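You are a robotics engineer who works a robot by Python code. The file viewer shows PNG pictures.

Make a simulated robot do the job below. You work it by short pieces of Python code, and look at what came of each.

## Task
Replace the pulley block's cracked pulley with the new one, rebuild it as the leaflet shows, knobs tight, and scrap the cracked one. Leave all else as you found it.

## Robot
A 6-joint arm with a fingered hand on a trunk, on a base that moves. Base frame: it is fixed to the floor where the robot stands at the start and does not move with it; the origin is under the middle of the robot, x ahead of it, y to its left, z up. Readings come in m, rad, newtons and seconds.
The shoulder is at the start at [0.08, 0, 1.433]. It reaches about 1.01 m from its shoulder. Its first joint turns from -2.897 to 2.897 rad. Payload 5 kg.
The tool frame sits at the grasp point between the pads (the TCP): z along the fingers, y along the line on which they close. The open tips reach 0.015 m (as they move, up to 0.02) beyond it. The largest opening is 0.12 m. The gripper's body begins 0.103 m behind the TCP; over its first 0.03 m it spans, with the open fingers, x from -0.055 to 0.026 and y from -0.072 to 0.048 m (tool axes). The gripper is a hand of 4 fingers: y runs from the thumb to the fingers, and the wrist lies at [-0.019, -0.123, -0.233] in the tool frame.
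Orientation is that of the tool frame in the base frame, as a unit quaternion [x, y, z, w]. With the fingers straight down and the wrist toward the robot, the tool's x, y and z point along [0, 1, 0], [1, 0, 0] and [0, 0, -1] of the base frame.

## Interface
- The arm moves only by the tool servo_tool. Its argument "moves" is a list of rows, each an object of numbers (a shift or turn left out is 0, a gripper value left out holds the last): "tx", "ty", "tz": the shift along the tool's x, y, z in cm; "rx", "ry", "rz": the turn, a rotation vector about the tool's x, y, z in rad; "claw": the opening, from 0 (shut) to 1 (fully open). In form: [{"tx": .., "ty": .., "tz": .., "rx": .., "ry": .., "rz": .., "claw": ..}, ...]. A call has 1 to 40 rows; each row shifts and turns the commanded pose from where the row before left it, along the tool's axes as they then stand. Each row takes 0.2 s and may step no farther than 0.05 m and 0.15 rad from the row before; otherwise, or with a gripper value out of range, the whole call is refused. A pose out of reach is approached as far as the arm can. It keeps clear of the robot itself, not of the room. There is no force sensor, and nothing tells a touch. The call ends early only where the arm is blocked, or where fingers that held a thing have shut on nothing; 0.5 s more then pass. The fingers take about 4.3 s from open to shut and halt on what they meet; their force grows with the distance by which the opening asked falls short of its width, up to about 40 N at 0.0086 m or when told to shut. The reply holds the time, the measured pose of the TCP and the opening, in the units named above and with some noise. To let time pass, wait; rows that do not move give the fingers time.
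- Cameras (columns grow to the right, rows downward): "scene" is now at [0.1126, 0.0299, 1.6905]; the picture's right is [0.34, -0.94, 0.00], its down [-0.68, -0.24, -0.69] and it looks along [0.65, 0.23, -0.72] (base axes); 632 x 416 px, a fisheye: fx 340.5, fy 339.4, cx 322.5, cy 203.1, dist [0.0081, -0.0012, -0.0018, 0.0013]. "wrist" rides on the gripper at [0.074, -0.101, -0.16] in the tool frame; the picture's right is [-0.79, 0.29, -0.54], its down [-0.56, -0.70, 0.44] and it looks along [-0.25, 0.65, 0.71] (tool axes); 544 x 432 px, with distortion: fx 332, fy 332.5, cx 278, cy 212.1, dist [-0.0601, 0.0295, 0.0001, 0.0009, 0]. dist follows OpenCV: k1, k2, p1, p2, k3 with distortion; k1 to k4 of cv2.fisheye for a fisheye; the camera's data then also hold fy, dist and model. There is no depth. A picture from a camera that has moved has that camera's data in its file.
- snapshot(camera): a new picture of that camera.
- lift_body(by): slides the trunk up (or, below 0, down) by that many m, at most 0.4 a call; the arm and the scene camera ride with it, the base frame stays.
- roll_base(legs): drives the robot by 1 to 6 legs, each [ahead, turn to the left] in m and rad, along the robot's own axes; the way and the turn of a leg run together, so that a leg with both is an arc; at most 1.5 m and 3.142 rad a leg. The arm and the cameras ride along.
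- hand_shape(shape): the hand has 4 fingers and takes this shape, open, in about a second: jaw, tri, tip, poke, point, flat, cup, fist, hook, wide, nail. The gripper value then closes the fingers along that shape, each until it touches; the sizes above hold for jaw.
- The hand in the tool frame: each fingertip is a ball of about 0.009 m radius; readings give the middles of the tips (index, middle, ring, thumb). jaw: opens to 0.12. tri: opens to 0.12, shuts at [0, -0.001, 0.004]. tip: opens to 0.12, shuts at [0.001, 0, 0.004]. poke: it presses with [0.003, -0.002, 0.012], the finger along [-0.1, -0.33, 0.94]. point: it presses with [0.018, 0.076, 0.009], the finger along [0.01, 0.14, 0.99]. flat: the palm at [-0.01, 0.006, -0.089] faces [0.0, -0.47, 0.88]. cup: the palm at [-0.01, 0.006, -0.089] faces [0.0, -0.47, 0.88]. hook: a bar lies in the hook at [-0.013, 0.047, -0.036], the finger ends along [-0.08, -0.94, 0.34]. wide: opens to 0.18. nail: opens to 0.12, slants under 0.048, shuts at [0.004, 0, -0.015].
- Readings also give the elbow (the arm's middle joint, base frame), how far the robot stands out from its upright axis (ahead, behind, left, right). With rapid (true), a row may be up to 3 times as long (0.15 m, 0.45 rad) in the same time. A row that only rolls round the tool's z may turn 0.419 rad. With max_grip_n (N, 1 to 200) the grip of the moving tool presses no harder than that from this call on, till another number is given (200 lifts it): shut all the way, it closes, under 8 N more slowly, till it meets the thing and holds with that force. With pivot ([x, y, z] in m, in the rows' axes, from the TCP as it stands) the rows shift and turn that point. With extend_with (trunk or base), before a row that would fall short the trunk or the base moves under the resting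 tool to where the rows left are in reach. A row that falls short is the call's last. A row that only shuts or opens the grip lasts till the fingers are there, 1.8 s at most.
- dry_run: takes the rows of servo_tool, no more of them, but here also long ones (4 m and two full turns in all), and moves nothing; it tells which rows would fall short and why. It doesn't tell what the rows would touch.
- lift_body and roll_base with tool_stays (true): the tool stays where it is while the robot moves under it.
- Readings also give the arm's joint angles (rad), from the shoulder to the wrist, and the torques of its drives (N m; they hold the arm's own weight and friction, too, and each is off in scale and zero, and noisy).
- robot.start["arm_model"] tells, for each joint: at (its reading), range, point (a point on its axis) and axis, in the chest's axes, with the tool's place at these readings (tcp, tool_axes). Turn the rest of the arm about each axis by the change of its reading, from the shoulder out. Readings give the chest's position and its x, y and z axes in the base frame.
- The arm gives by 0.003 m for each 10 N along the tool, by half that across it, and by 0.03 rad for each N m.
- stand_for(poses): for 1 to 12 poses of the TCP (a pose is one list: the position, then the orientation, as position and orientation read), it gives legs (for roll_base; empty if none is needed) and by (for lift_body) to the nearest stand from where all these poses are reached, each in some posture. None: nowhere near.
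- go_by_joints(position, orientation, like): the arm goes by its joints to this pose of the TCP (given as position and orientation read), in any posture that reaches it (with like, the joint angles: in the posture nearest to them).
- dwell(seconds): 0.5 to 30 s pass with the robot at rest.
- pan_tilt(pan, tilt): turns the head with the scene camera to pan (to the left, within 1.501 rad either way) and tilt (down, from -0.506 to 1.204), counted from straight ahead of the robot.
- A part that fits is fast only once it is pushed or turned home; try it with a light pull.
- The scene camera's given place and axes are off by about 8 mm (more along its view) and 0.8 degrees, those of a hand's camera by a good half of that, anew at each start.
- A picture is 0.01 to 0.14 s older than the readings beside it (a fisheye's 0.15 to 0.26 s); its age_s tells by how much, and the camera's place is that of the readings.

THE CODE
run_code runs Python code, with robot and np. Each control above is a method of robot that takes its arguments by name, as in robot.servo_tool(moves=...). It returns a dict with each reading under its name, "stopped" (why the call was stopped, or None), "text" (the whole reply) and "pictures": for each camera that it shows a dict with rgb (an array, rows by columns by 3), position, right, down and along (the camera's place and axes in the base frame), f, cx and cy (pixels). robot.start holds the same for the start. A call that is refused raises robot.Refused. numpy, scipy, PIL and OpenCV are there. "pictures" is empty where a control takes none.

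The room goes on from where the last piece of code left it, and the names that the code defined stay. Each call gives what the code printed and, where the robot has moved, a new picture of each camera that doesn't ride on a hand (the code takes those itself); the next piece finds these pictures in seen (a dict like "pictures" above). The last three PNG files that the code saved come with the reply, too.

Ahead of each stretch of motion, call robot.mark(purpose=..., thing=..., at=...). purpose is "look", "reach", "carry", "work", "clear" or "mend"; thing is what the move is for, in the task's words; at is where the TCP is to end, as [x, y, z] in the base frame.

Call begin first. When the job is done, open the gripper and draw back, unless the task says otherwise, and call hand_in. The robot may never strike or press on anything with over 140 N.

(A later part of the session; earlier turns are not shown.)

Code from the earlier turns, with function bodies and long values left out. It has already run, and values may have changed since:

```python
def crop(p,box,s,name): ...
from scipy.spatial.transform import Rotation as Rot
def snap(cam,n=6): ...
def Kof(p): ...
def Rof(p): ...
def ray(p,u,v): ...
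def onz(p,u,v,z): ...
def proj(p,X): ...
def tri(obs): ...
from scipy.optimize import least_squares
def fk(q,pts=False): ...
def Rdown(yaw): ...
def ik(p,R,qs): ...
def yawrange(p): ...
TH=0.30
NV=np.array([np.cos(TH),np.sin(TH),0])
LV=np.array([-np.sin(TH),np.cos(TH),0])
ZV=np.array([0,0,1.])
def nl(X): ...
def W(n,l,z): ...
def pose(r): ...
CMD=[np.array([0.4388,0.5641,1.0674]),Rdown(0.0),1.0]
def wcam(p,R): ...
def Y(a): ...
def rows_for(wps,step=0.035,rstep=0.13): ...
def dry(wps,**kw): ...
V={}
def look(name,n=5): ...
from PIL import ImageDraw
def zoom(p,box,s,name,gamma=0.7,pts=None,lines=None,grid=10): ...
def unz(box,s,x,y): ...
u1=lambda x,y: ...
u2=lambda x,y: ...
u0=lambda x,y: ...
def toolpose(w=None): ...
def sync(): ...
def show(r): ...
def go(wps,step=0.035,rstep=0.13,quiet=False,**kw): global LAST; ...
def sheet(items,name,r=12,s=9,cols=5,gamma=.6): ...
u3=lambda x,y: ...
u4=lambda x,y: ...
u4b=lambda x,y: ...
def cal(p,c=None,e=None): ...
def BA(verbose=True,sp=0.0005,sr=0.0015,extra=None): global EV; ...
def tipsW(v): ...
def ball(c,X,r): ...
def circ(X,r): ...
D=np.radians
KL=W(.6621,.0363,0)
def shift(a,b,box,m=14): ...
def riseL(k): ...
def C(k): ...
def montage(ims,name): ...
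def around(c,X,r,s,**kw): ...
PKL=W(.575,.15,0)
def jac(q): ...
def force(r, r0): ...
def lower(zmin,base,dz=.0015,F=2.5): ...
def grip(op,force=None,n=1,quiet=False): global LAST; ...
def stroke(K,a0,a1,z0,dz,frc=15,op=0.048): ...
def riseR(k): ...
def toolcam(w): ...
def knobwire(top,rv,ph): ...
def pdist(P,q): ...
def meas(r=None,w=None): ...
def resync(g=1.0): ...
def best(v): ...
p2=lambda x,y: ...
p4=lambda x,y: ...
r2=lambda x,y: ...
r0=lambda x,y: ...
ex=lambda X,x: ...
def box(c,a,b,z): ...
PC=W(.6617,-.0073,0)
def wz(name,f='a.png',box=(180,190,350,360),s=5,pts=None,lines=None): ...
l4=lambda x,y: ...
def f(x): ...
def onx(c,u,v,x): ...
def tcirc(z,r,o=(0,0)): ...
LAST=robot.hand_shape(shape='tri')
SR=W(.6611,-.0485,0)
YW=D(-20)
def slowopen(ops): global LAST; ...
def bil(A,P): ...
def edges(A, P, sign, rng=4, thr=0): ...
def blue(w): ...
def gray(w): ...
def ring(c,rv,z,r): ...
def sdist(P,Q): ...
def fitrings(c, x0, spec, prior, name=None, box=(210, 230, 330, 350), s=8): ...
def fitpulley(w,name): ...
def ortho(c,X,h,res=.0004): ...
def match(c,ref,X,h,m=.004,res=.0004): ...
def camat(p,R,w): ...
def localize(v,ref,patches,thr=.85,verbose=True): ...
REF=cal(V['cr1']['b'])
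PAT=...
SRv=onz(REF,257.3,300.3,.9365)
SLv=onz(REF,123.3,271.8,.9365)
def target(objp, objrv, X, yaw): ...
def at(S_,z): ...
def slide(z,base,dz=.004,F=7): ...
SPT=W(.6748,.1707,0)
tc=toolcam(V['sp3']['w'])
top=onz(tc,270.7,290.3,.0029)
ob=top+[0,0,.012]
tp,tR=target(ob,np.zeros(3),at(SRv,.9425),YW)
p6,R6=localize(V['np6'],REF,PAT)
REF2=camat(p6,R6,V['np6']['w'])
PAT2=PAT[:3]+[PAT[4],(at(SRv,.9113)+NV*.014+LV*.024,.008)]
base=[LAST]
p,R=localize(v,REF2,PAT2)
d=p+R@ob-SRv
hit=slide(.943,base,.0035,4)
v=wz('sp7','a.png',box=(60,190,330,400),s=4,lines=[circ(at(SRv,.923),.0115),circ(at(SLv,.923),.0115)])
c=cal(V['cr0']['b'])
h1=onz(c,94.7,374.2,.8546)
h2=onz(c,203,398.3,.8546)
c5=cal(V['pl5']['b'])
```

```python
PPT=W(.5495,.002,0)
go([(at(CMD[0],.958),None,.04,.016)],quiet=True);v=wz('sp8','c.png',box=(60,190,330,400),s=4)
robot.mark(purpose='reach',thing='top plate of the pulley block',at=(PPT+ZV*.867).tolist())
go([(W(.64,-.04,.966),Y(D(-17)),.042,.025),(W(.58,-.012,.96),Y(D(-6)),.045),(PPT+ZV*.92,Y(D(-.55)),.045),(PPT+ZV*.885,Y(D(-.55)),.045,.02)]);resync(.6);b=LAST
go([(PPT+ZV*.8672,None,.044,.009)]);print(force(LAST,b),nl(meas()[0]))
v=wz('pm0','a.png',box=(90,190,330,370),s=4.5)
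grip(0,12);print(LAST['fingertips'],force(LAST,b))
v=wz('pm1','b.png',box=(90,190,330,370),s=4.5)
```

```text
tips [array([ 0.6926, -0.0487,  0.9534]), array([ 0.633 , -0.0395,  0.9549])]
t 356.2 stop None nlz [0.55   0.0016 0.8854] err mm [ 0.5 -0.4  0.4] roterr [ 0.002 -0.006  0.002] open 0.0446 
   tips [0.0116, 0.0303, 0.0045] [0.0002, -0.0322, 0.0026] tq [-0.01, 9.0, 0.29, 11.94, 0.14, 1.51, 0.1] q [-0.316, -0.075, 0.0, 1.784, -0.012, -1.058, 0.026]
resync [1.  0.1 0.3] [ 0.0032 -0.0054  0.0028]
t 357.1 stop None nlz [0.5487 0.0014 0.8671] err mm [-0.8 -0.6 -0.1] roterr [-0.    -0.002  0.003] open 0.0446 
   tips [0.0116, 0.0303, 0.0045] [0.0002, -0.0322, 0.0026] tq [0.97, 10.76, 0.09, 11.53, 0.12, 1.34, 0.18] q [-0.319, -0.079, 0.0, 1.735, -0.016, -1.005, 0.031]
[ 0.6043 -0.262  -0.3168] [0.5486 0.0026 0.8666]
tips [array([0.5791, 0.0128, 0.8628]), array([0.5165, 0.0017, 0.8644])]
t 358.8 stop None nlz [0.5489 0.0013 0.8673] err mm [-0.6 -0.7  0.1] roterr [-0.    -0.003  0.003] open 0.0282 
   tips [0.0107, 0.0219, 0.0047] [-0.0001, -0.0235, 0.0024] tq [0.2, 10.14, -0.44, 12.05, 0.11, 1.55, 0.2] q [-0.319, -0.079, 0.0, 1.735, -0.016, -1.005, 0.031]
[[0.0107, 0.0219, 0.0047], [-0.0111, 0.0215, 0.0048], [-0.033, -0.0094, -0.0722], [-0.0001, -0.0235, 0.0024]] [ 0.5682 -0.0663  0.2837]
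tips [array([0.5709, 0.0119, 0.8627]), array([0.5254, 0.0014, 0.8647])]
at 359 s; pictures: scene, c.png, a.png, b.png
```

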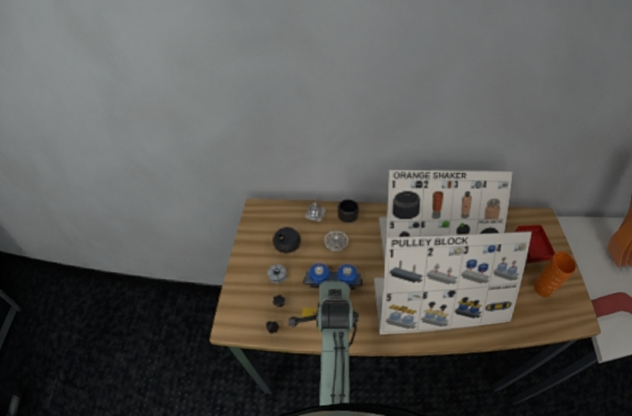

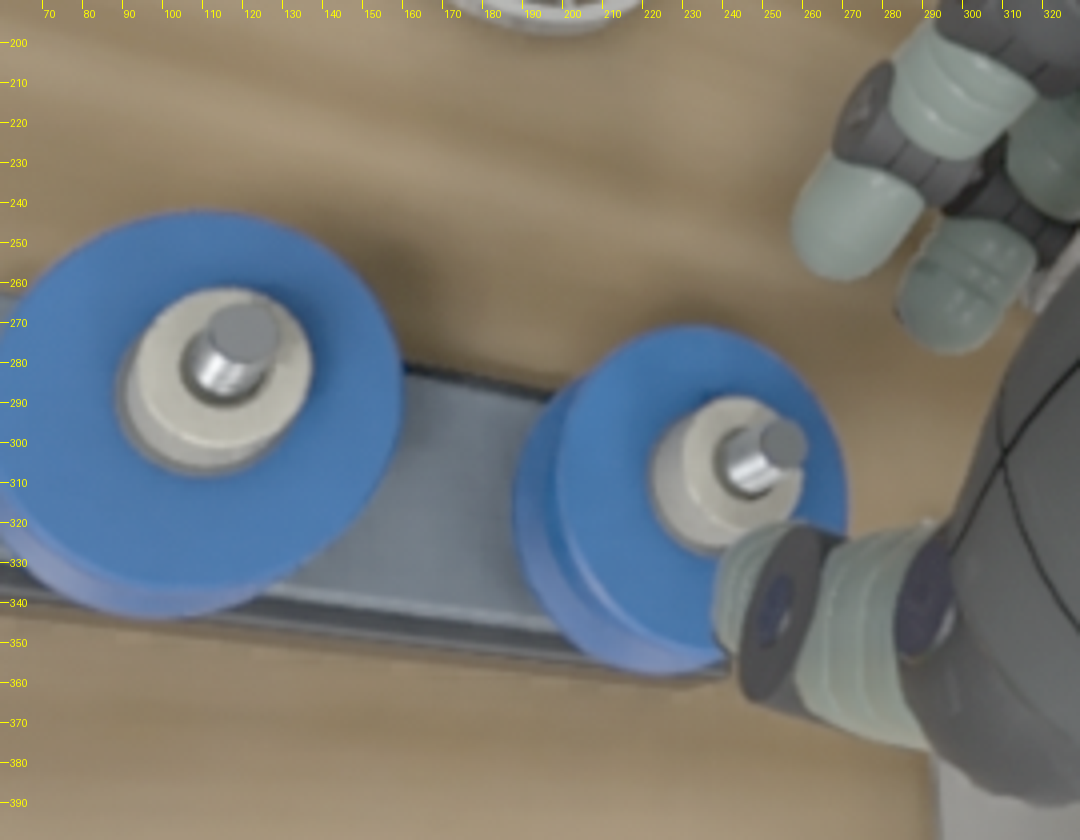

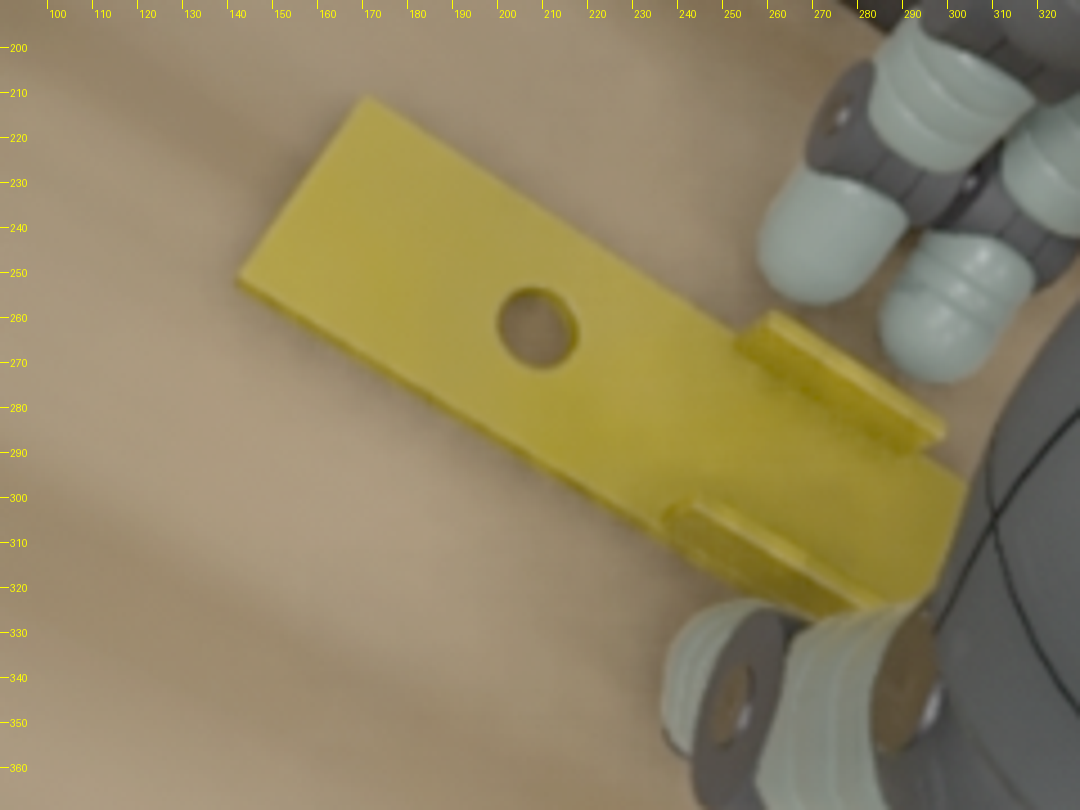

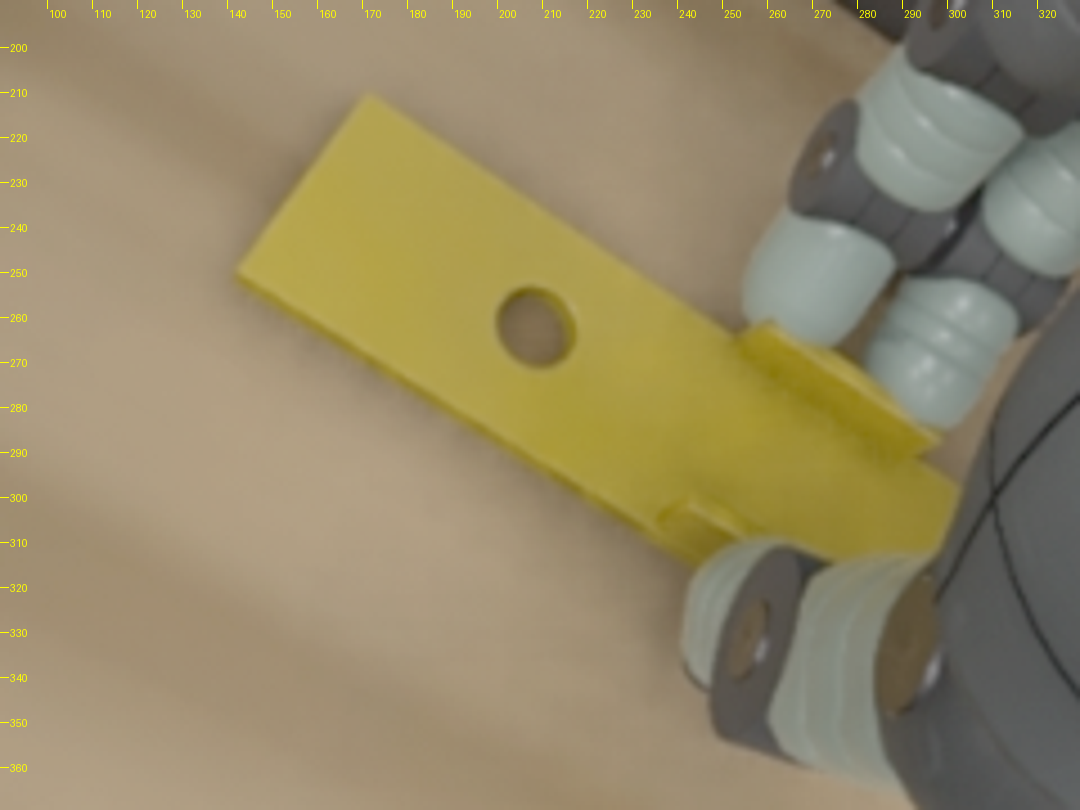

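```python
robot.mark(purpose='carry',thing='top plate of the pulley block',at=(PC+ZV*.939).tolist())
T0=W(.6615,-.0065,0)
go([(PPT+ZV*.885,None,0,.009),(PPT+ZV*.925,None,0,.025),(W(.575,.0,.962),None,0,.03),(W(.645,-.005,.968),Y(D(0.2)),0,.03),(T0+ZV*.965,None,0,.015),(T0+ZV*.9585,None,0,.006)])
v=wz('pm2','a.png',box=(90,190,330,370),s=4.5)
c=cal(V['sp8']['b']);a_,b_=onz(c,120.2,272.8,.9365),onz(c,255.4,301,.9365);print(nl(a_),nl(b_),np.degrees(np.arctan2(*nl(a_-b_)[:2])))
def yellow(w):
    a=w['rgb'].astype(np.float32);return 100*((a[...,0]+a[...,1])/2-a[...,2])/(a.sum(2)/3+10)
def fitplate(w,x0,prior,name=None):
    c=toolcam(w);A=yellow(w);x0=np.array(x0,float);x=x0.copy()
    seg=lambda a,b:np.linspace(a,b,40);hw=.0161;hl=.0778
    M=[(seg([hl-.003,hw,0],[.02,hw,0]),0),(seg([hl,hw-.003,0],[hl,-hw+.003,0]),0),(seg([hl-.003,-hw,.0035],[.016,-hw,.0035]),0),(seg([.014,hw,-.012],[-.014,hw,-.012]),2),(seg([-.02,hw,0],[-.028,hw,0]),0)]
    M=[m for m in M if m[1]==0]
    ta=np.linspace(-2.4,.7,30);M.append((np.c_[.0419+.0055*np.cos(ta),.0055*np.sin(ta),0*ta],1))
    T=lambda y,P:y[:3]+P@Rot.from_rotvec(y[3:]).as_matrix().T
    for it in range(3):
        E=[]
        for P,k in M:
            e,ok=edges(A,proj(c,T(x,P)),0,[5,3,2][it],15);E.append(e[ok])
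        ext=lambda P:np.vstack([2*P[0]-P[6],P,2*P[-1]-P[-7]])
        f=lambda y:np.concatenate([sdist(proj(c,T(y,ext(m[0]))),e)/.5 for m,e in zip(M,E) if len(e)]+[(y-x0)/prior])
        sol=least_squares(f,x,x_scale=[1e-3]*3+[.02]*3,loss='soft_l1');x=sol.x
    if name:
        box=(120,195,310,325);s=5.5;im=zoom(c,box,s,None,.55,lines=[T(x,m[0]) for m in M]);d=ImageDraw.Draw(im)
        for u,v_ in np.concatenate(E):
            X_,Y_=(u-box[0]+.5)*s,(v_-box[1]+.5)*s;d.ellipse([X_-1,Y_-1,X_+1,Y_+1],fill='white')
        im.save(name)
    print('plate mm',np.round(x[:3]*1e3,2),'deg',np.degrees(x[3:]).round(2),'rms',round(float(np.sqrt((sol.fun**2).mean())*.5),2));return x
pr=[.005,.005,.0001,.0005,.0005,.05]
x1=fitplate(V['pl1']['w'],[.002,-.002,.9382-.9265,0,0,0],pr)
x0_=fitplate(V['pm0']['w'],[.0,-.001,.8669-.8546,0,0,0],pr)
fitplate(V['pm1']['w'],[.0,-.001,.8669-.8546,0,0,0],pr)
xp=fitplate(v['w'],[.0,-.001,.8669-.8546,0,0,0],pr,'b.png')
for k in ['pl1','pm0','pm1','pm2']:fitplate(V[k]['w'],[.001,-.001,.8669-.8546,0,0,0],[.005,.005,.0005,.03,.03,.05])
```

```text
t 361.9 stop None nlz [ 0.6611 -0.007   0.9587] err mm [-0.4 -0.5  0.2] roterr [-0.003  0.001 -0.001] open 0.0284 
   tips [0.0107, 0.0219, 0.0047] [-0.0001, -0.0235, 0.0024] tq [-0.13, 17.53, 0.68, 12.37, 0.26, 1.63, 0.12] q [-0.295, 0.22, 0.0, 1.648, 0.003, -1.223, -0.007]
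tips [array([0.683 , 0.0037, 0.954 ]), array([ 0.6376, -0.0072,  0.9564])]
[0.6615 0.035  0.9365] [ 0.6606 -0.0491  0.9365] 0.6020397475467472
plate mm [ 2.12 -4.01  9.17] deg [-0.    0.01  0.27] rms 1.11
plate mm [-0.29 -0.15 12.37] deg [ 0.01 -0.    0.24] rms 0.42
plate mm [-0.08 -0.81 12.42] deg [ 0.01 -0.    1.1 ] rms 0.49
plate mm [-0.11 -1.41 12.39] deg [ 0.01 -0.    1.7 ] rms 0.62
plate mm [ 2.3  -4.71  7.62] deg [ 2.42  2.75 -1.25] rms 0.63
plate mm [-0.31 -2.26  8.04] deg [4.23 0.07 0.06] rms 0.5
plate mm [-0.11 -3.16  7.64] deg [ 4.68 -0.14  1.08] rms 0.55
plate mm [-0.17 -3.65  7.65] deg [4.99 0.7  1.14] rms 0.6
at 362 s; pictures: scene, a.png, b.png
```

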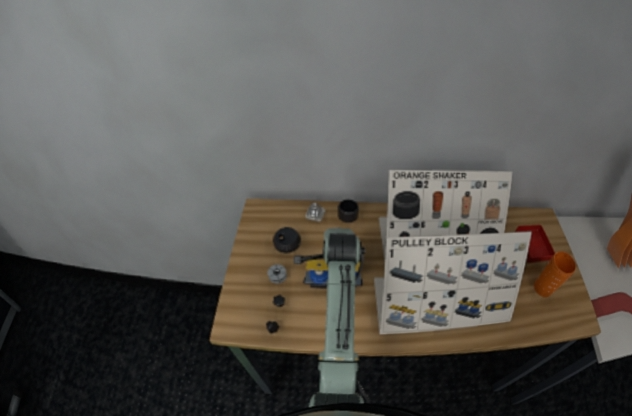

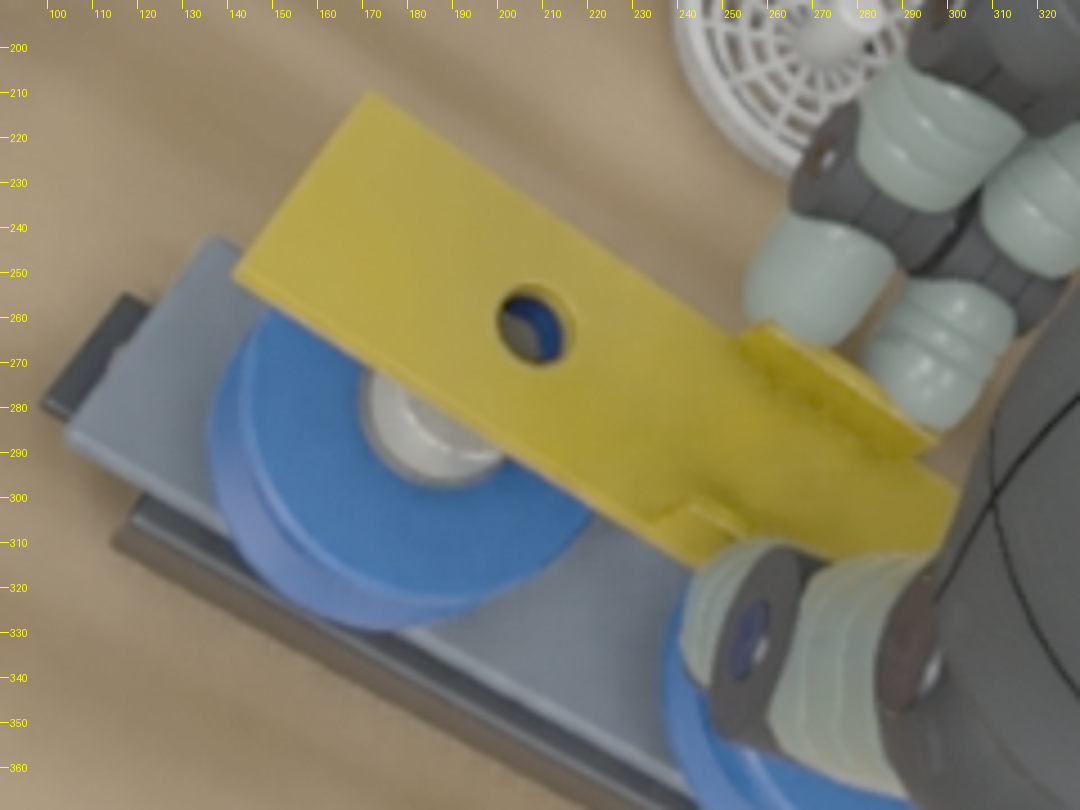

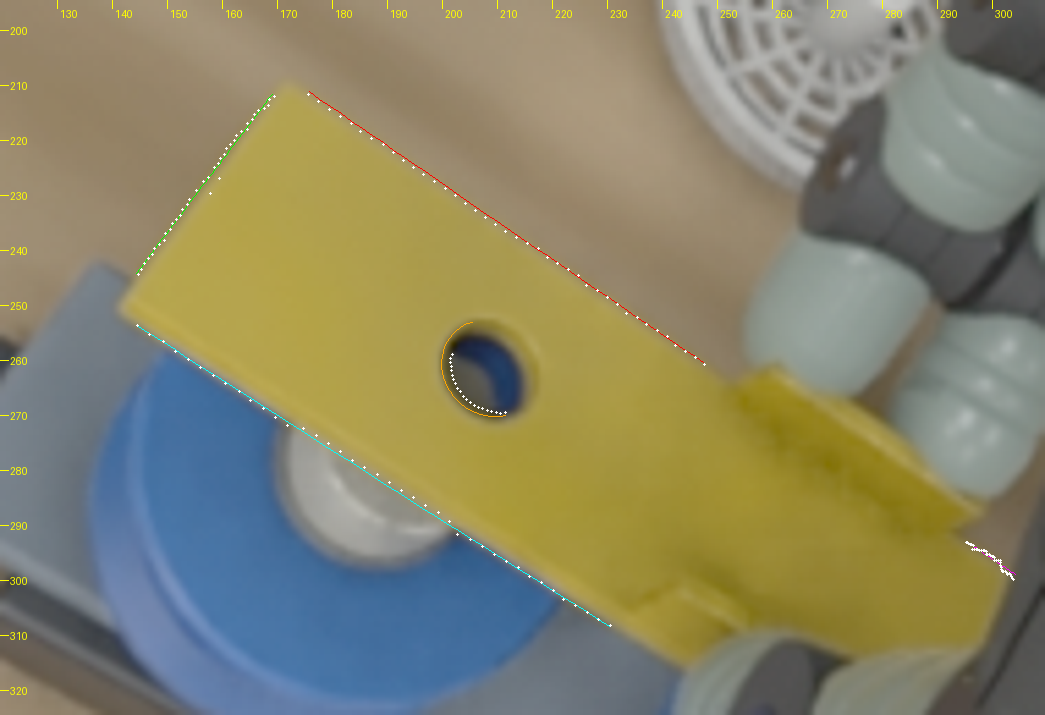

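```python
REF3=cal(V['pl1']['b']);SL3=onz(REF3,212.7,255.8,.9365);print(nl(SL3))
tc=toolcam(v['w']);hL=onz(tc,208.4,261.8,.0124);print(hL)
PAT3=[(W(.642,.075,.875),.008),(W(.675,.085,.853),.006),(W(.637,.05,.86),.008),(at(SL3,.9113)-NV*.025+LV*.012,.006),(W(.81,.005,.853),.015),(at(SL3,.889)-NV*.028,.007)]
p,R=localize(v,REF3,PAT3);print('off',np.round(nl(p+R@hL-SL3)*1e3,2),'yaw',np.degrees(np.arctan2(R[1,1],R[0,1])-TH))
p_,R_=localize(V['pl2'],REF3,PAT3);print('pl2 off',np.round(nl(p_+R_@onz(tc,203.5,262.6,.0117)-SL3)*1e3,2),'pl1 hole',nl(onz(REF3,203.7,262.2,.9265)))
montage([around(REF3,SL3,18,14,lines=[circ(SL3,.0045),circ(at(SL3,.9265),.0055)]),around(tc,hL,18,14,lines=[ring(hL,[0,0,0],0,.0055),ring(R.T@(SL3-p),[0,0,0],0,.0045)])],'a.png')
```

```text
[0.6613 0.035  0.9365]
[ 0.0417 -0.0004  0.0124]
 loc [0.99, 1.0, 0.98, 0.96, 0.95, 0.98] corr mm [-1.08 -0.68 -0.14] res px 1.11
off [-0.38 -0.69  9.52] yaw 0.13189000074353757
 loc [0.99, 1.0, 0.98, 0.95, 0.95, 0.97] corr mm [-0.78 -0.96  0.17] res px 1.64
pl2 off [-2.72  2.05 13.74] pl1 hole [0.6603 0.036  0.9265]
at 362 s; pictures: a.png
```

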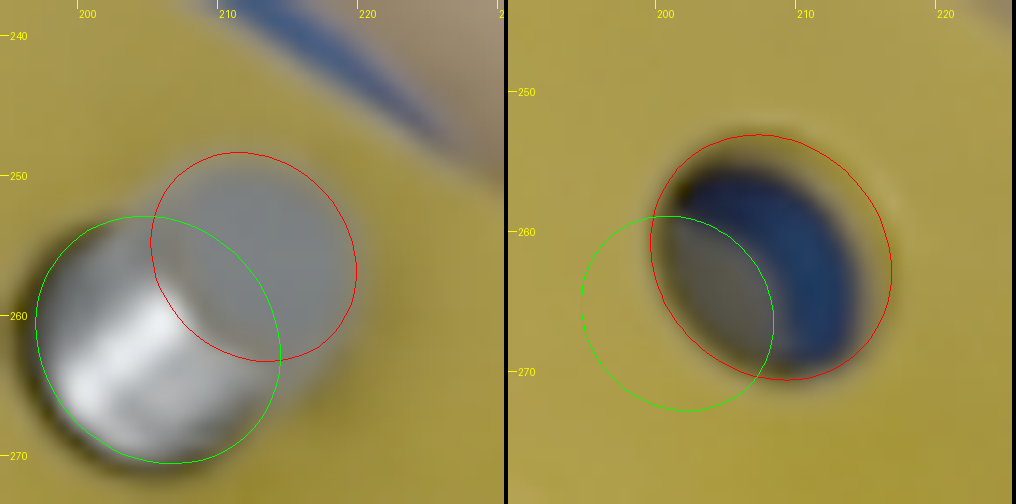

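```python
base=[LAST]
hL=onz(tc,208.5,261.5,.0124)
Rn=Rot.from_rotvec([0,0,D(.57)]).as_matrix()@CMD[1]
d=p+R@hL-SL3
pn=CMD[0]+CMD[1]@hL-Rn@hL-np.array([d[0],d[1],.004])
go([(pn,Rn,0)],step=.0025,quiet=True);base.append(LAST)
v=wz('pm3','a.png',box=(170,230,240,300),s=10);p,R=localize(v,REF3,PAT3);d=p+R@hL-SL3;print('off',np.round(nl(d)*1e3,2),'yaw',np.degrees(np.arctan2(R[1,1],R[0,1])-TH))
go([(CMD[0]-np.array([d[0]*.7,d[1]*.7,.002]),None,0)],step=.002,quiet=True);print(force(LAST,base))
hit=slide(.946,base,.0033,4)
v=wz('pm4','b.png',box=(90,190,330,370),s=4.5);print(hit)
```

```text
tips [array([0.6852, 0.0044, 0.9485]), array([ 0.6399, -0.0069,  0.9509])]
 loc [0.99, 1.0, 0.99, 0.96, 0.95, 0.98] corr mm [-0.6  -0.31  0.49] res px 1.76
off [ 0.41 -0.3   5.28] yaw 0.6342217330901329
[ 1.169   0.3984 -0.6251]
0.9492 [ 0.6636 -0.0069  0.9498] F [0.  0.1 0.3] 0.0284
0.946 [ 0.663  -0.0051  0.9468] F [-0.   0.1  0.5] 0.0284
tips [array([0.6848, 0.0046, 0.9416]), array([ 0.6395, -0.0067,  0.9439])]
False
at 364 s; pictures: scene, a.png, b.png
```

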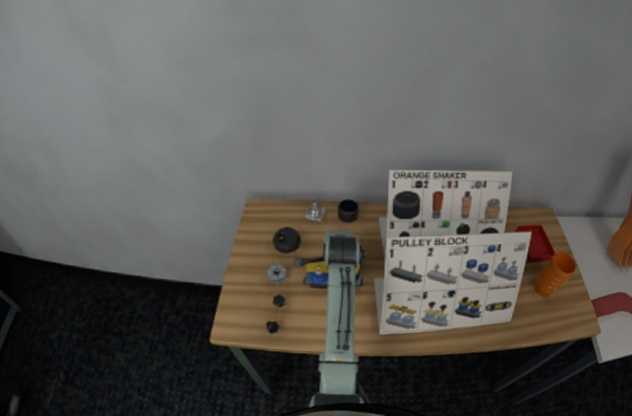

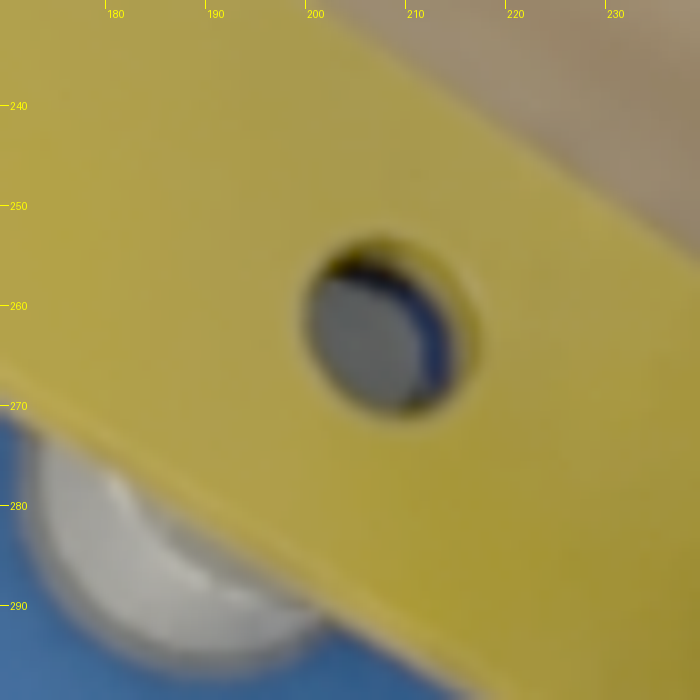

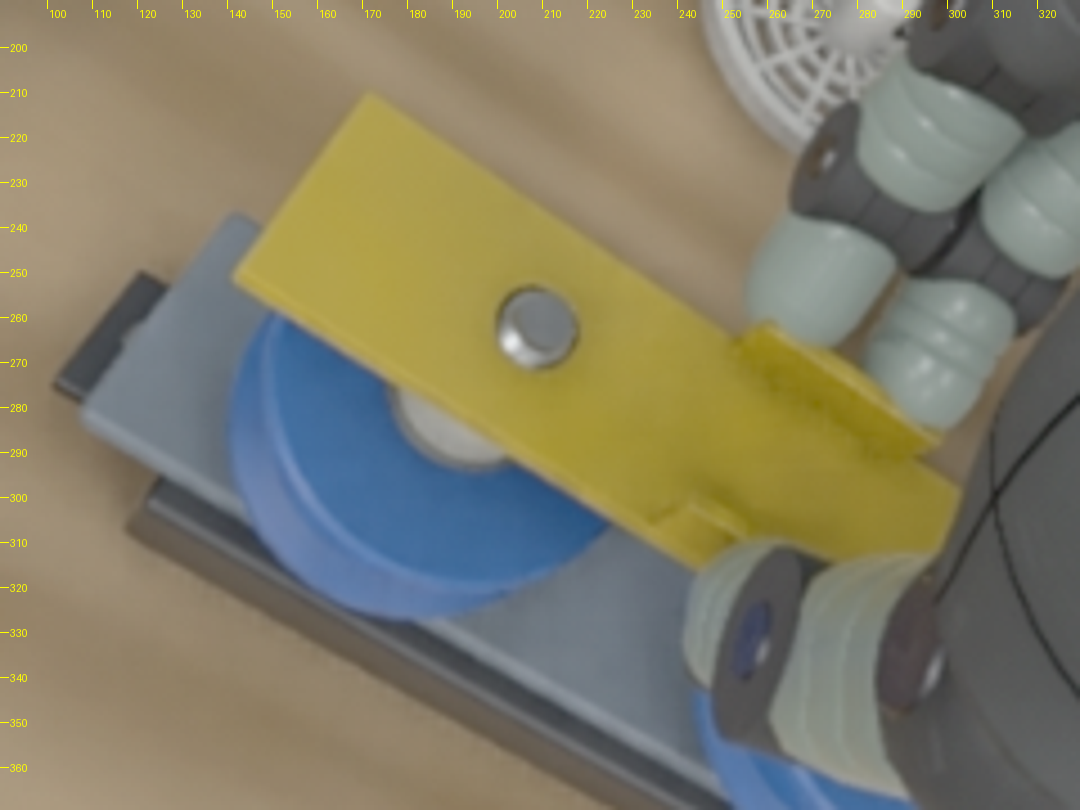

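```python
go([(at(CMD[0],.9392),None,0)],step=.004,quiet=True)
print(slide(.936,base,.0016,3))
robot.mark(purpose='clear',thing='top plate of the pulley block',at=(PC+ZV*.965).tolist())
slowopen([.034,.046])
v=wz('pm5','b.png',box=(90,190,330,370),s=4.5)
c=cal(best(V['pk5']));KT=onz(c,278.5,287,.8795);print(nl(KT),nl(onz(C('P2'),266.5,167,.8795)),nl(onz(cal(V['pl4']['b']),72,94,.8795)))
robot.mark(purpose='reach',thing='left knob of the pulley block',at=(PKL+ZV*.876).tolist())
go([(at(CMD[0],.96),None,.046,.012),(W(.65,.01,.972),Y(D(-3)),.05,.025),(W(.60,.085,.975),Y(D(-20)),.06)])
v=wz('kl0','a.png',box=(0,0,544,432),s=2)
LAST=robot.hand_shape(shape='tip');CMD[2]=1.0;resync(.6)
zoom(v['s'],(230,220,380,345),7,'c.png',.6)
```

```text
0.9376 [ 0.6634 -0.0071  0.9397] F [ 1.5 -0.1 -4.6] 0.0284
True
t 367.0 stop None nlz [ 0.6612 -0.0057  0.9375] err mm [-0.6 -0.  -0.1] roterr [-0.001  0.003 -0.003] open 0.0447 
   tips [0.0122, 0.0319, 0.0049] [0.0, -0.0329, 0.0031] tq [0.51, 16.76, 0.46, 12.23, 0.1, 1.41, -0.04] q [-0.295, 0.215, 0.0, 1.595, 0.009, -1.166, -0.017]
tips [array([0.6929, 0.0069, 0.9325]), array([ 0.6282, -0.006 ,  0.9345])]
[0.5746 0.1509 0.8795] [0.5753 0.1514 0.8795] [0.574  0.1516 0.8795]
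t 368.7 stop None nlz [0.6018 0.0846 0.9761] err mm [ 1.8 -0.4  1.1] roterr [-0.003 -0.002 -0.006] open 0.0585 
   tips [0.0123, 0.0382, 0.0049] [-0.0011, -0.04, 0.0025] tq [1.62, 15.77, -0.04, 10.55, -0.59, 1.19, 0.12] q [-0.618, 0.136, 0.0, 1.806, -0.393, -1.421, 0.627]
tips [array([0.6419, 0.0829, 0.9713]), array([0.5639, 0.0975, 0.9735])]
resync [ 2.6 -1.7 -0. ] [-0.0017  0.     -0.0036]
at 370 s; pictures: scene, b.png, a.png, c.png
```

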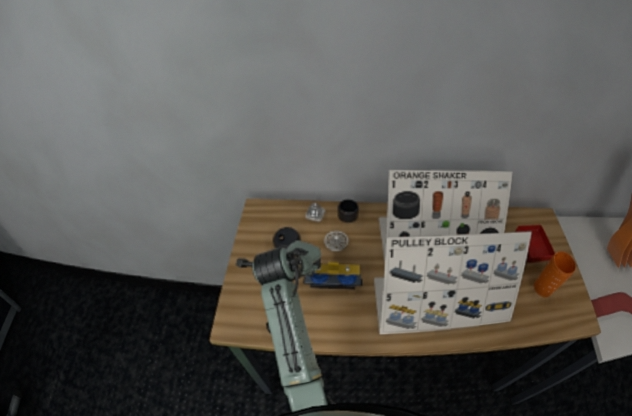

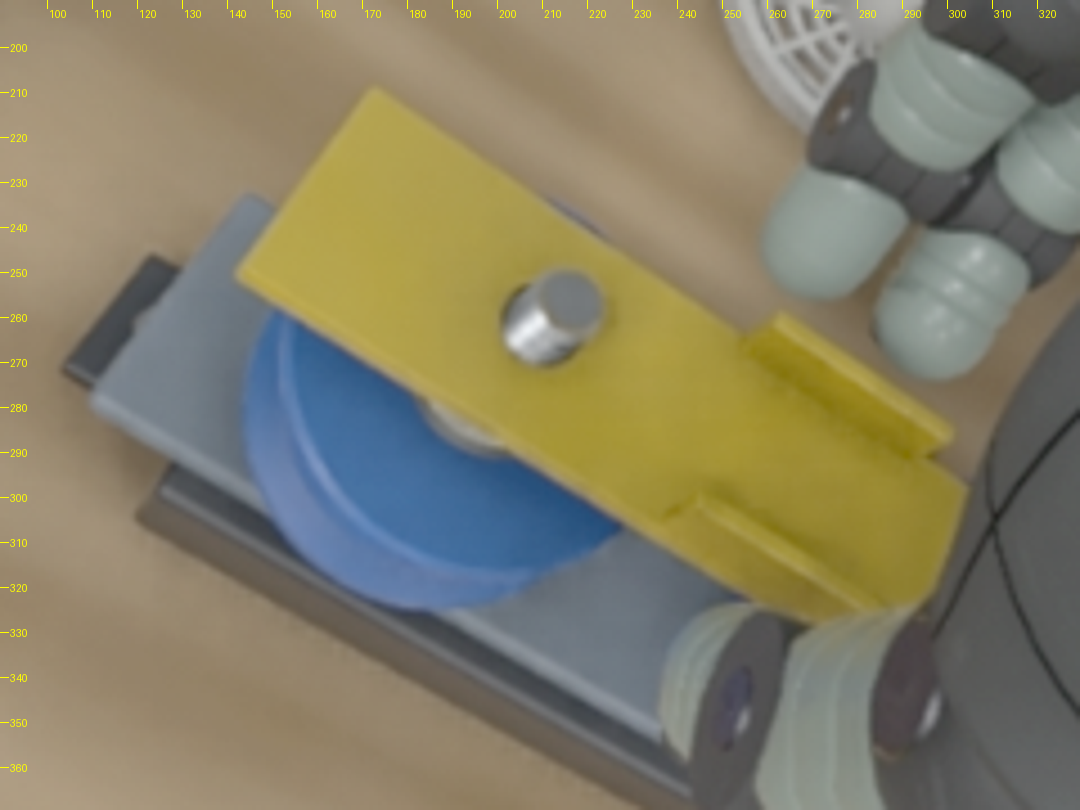

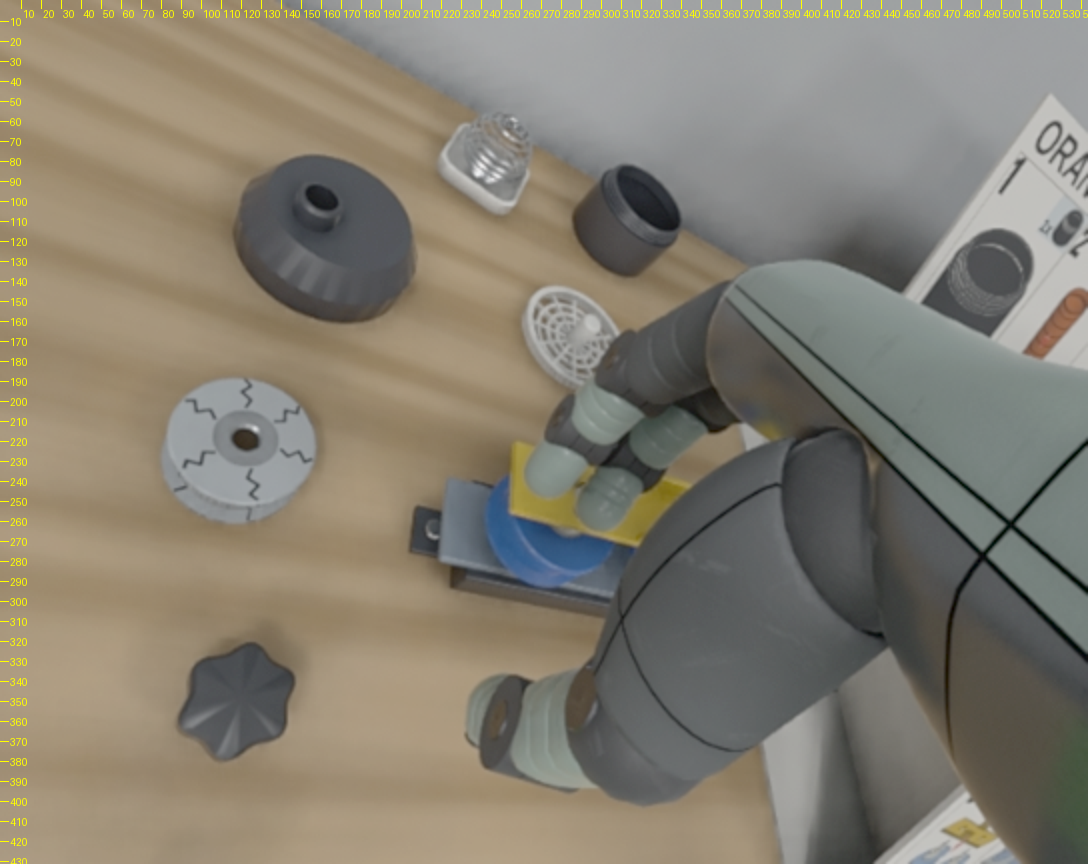

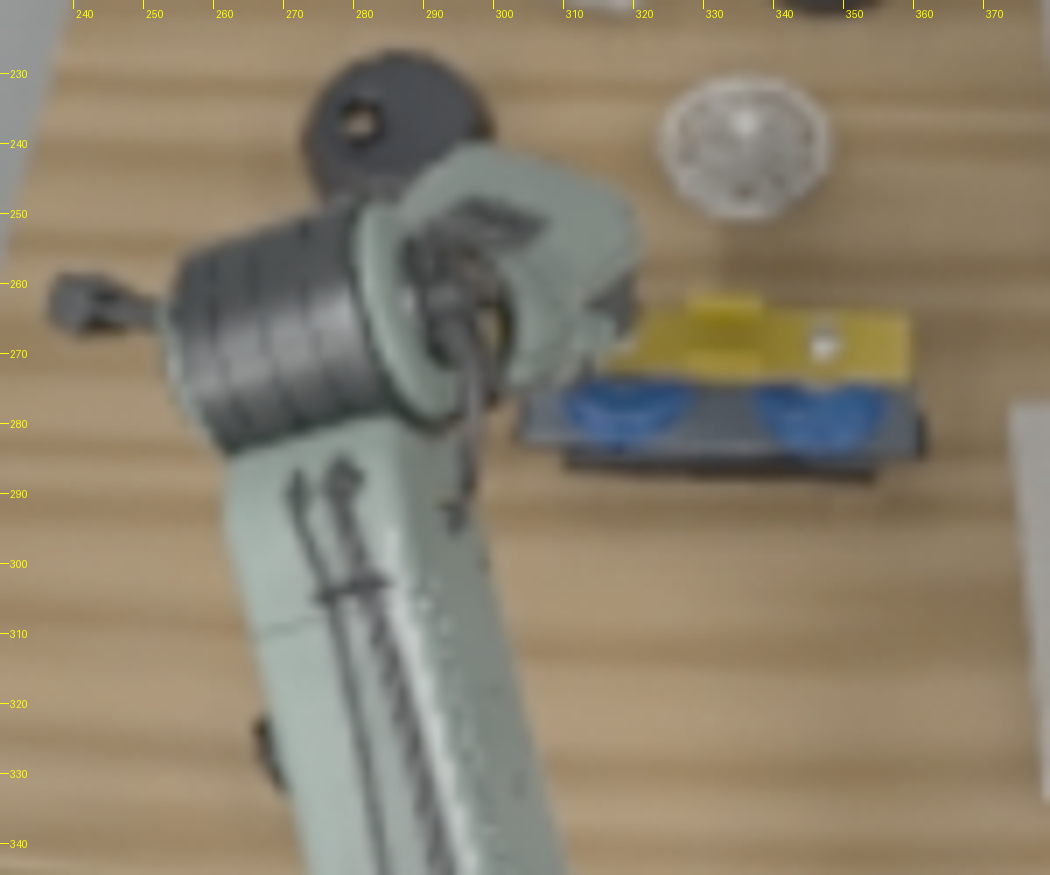

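```python
c=cal(V['kl0']['b']);Q=np.array([onz(c,u,v_,.875) for u,v_ in [(124.5,320.7),(147,337),(142,365),(111.5,379.7),(88.7,360),(98.5,330)]]);m=Q.mean(0);print(nl(m),[round(np.degrees(np.arctan2(*nl(q-m)[1::-1]))%60,1) for q in Q],np.linalg.norm(Q-m,axis=1))
ph=np.degrees(np.angle(np.mean([np.exp(6j*np.arctan2(*nl(q-m)[1::-1])) for q in Q])))/6;yk=ph-30;print(yk)
KT=W(.5748,.1512,0);TK=KT-Y(D(yk))@[.0004,-.0011,0]
go([(TK+W(.005,-.015,.945),Y(D(yk)),.08,.02),(TK+ZV*.92,None,.055,.015),(TK+ZV*.902,None,.05,.01)]);resync(.5)
v=wz('kl1','a.png',box=(200,210,340,370),s=6,pts=[KT+ZV*.8795])
```

```text
[0.5768 0.1497 0.875 ] [np.float64(1.6), np.float64(58.6), np.float64(1.0), np.float64(58.1), np.float64(57.5), np.float64(57.2)] [0.0189 0.0198 0.0198 0.02   0.0196 0.0191]
-31.0029369484692
t 373.7 stop None nlz [0.5723 0.152  0.9018] err mm [-3.2  1.7 -0.2] roterr [-0.003 -0.001  0.006] open 0.0482 
   tips [0.0003, 0.0303, 0.0041] [-0.0009, -0.0342, 0.0031] tq [0.02, 14.9, -0.57, 11.38, -1.04, 0.77, 0.09] q [-0.826, 0.15, 0.0, 1.574, -0.565, -1.401, 1.066]
resync [-2.4  0.8 -0.2] [-0.003  -0.0017  0.0059]
tips [array([0.5985, 0.1368, 0.8978]), array([0.5424, 0.1686, 0.8986])]
at 374 s; pictures: scene, a.png
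```

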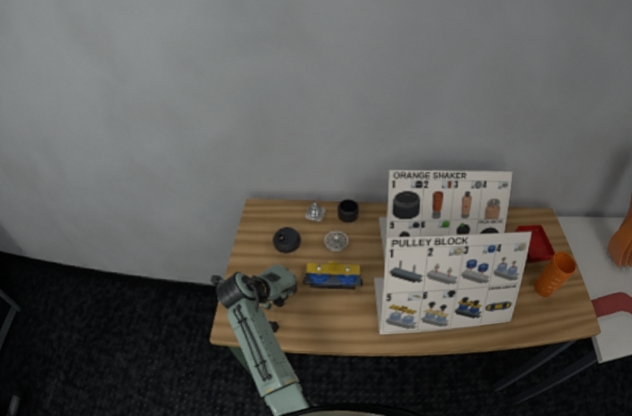

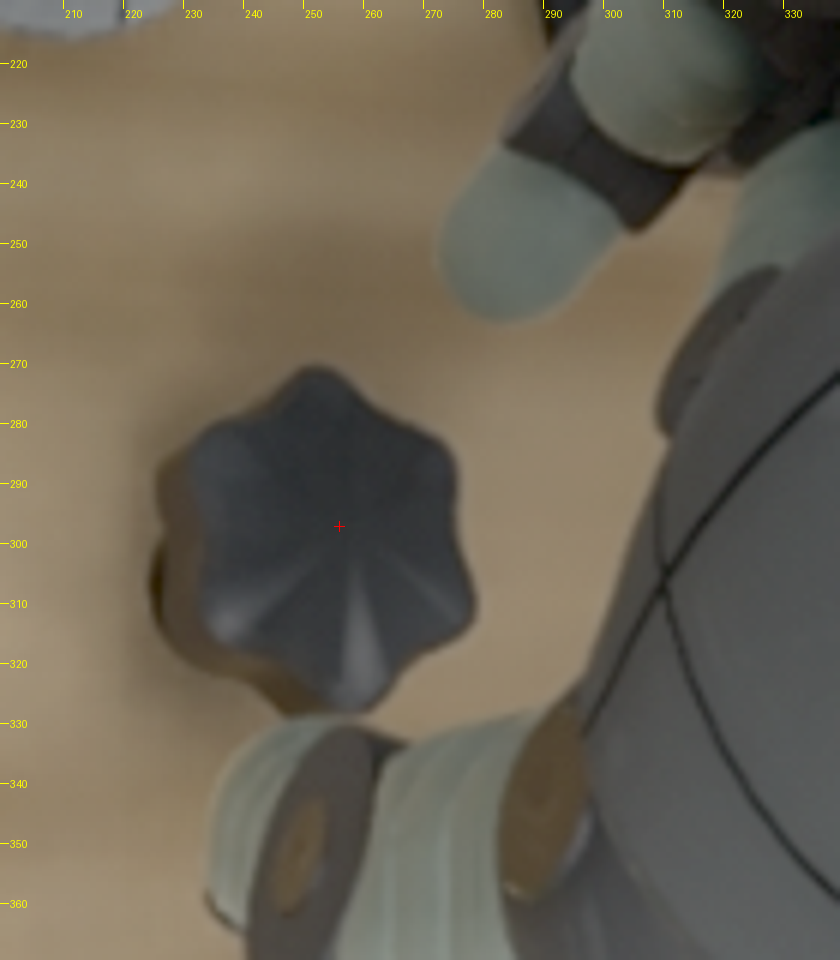

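```python
resync(.7)
go([(TK+ZV*.8762,Y(D(yk)),.042,.011)],max_grip_n=12)
v=wz('kl2','a.png',box=(200,210,340,370),s=6,pts=[KT+ZV*.8795])
grip(0,12)
v=wz('kl3','b.png',box=(200,210,340,370),s=6,pts=[KT+ZV*.8795])
assert .026<LAST['opening']<.034
robot.mark(purpose='carry',thing='left knob of the pulley block',at=(KL+ZV*.958).tolist())
KL=W(.6615,.0355,0);TK2=KL-Y(D(60))@[.0004,-.0011,0]
go([(TK+ZV*.895,None,0,.01),(W(.585,.135,.945),Y(D(-10)),0),(W(.625,.085,.98),Y(D(25)),0),(TK2+W(-.003,.004,.98),Y(D(55)),0),(TK2+ZV*.974,Y(D(60)),0),(TK2+ZV*.968,None,0,.006)],rstep=.14)
v=wz('kl4','c.png',box=(160,200,340,380),s=5)
```

```text
resync [-1.2  0.4 -0.1] [-0.0015 -0.0008  0.003 ]
t 374.8 stop None nlz [0.5756 0.1509 0.8766] err mm [0.1 0.6 0.4] roterr [-0.002 -0.001 -0.001] open 0.0412 
   tips [0.0009, 0.0292, 0.0048] [-0.0002, -0.0309, 0.0035] tq [0.06, 15.43, 0.16, 10.28, -1.15, 0.74, 0.16] q [-0.824, 0.155, 0.0, 1.492, -0.576, -1.34, 1.112]
tips [array([0.6011, 0.1365, 0.8719]), array([0.549 , 0.1666, 0.873 ])]
t 376.1 stop None nlz [0.5755 0.1507 0.8766] err mm [-0.   0.5  0.4] roterr [-0.002 -0.001 -0.001] open 0.0317 
   tips [0.0005, 0.0239, 0.0043] [0.0001, -0.0252, 0.0034] tq [0.06, 15.03, 0.38, 10.98, -1.14, 0.76, 0.06] q [-0.824, 0.155, 0.0, 1.492, -0.576, -1.34, 1.114]
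tips [array([0.5963, 0.1388, 0.8724]), array([0.554 , 0.1638, 0.8731])]
t 379.7 stop None nlz [0.6631 0.0362 0.9683] err mm [ 0.7 -0.1  0.3] roterr [ 0.006  0.003 -0.006] open 0.0307 
   tips [0.0005, 0.0239, 0.0043] [0.0001, -0.0252, 0.0034] tq [0.42, 20.8, 0.31, 10.75, 1.09, 0.75, 0.11] q [-0.194, 0.428, 0.0, 1.363, 0.586, -1.506, -1.098]
tips [array([0.6747, 0.0571, 0.9641]), array([0.6503, 0.0145, 0.9648])]
at 380 s; pictures: scene, a.png, b.png, c.png
```

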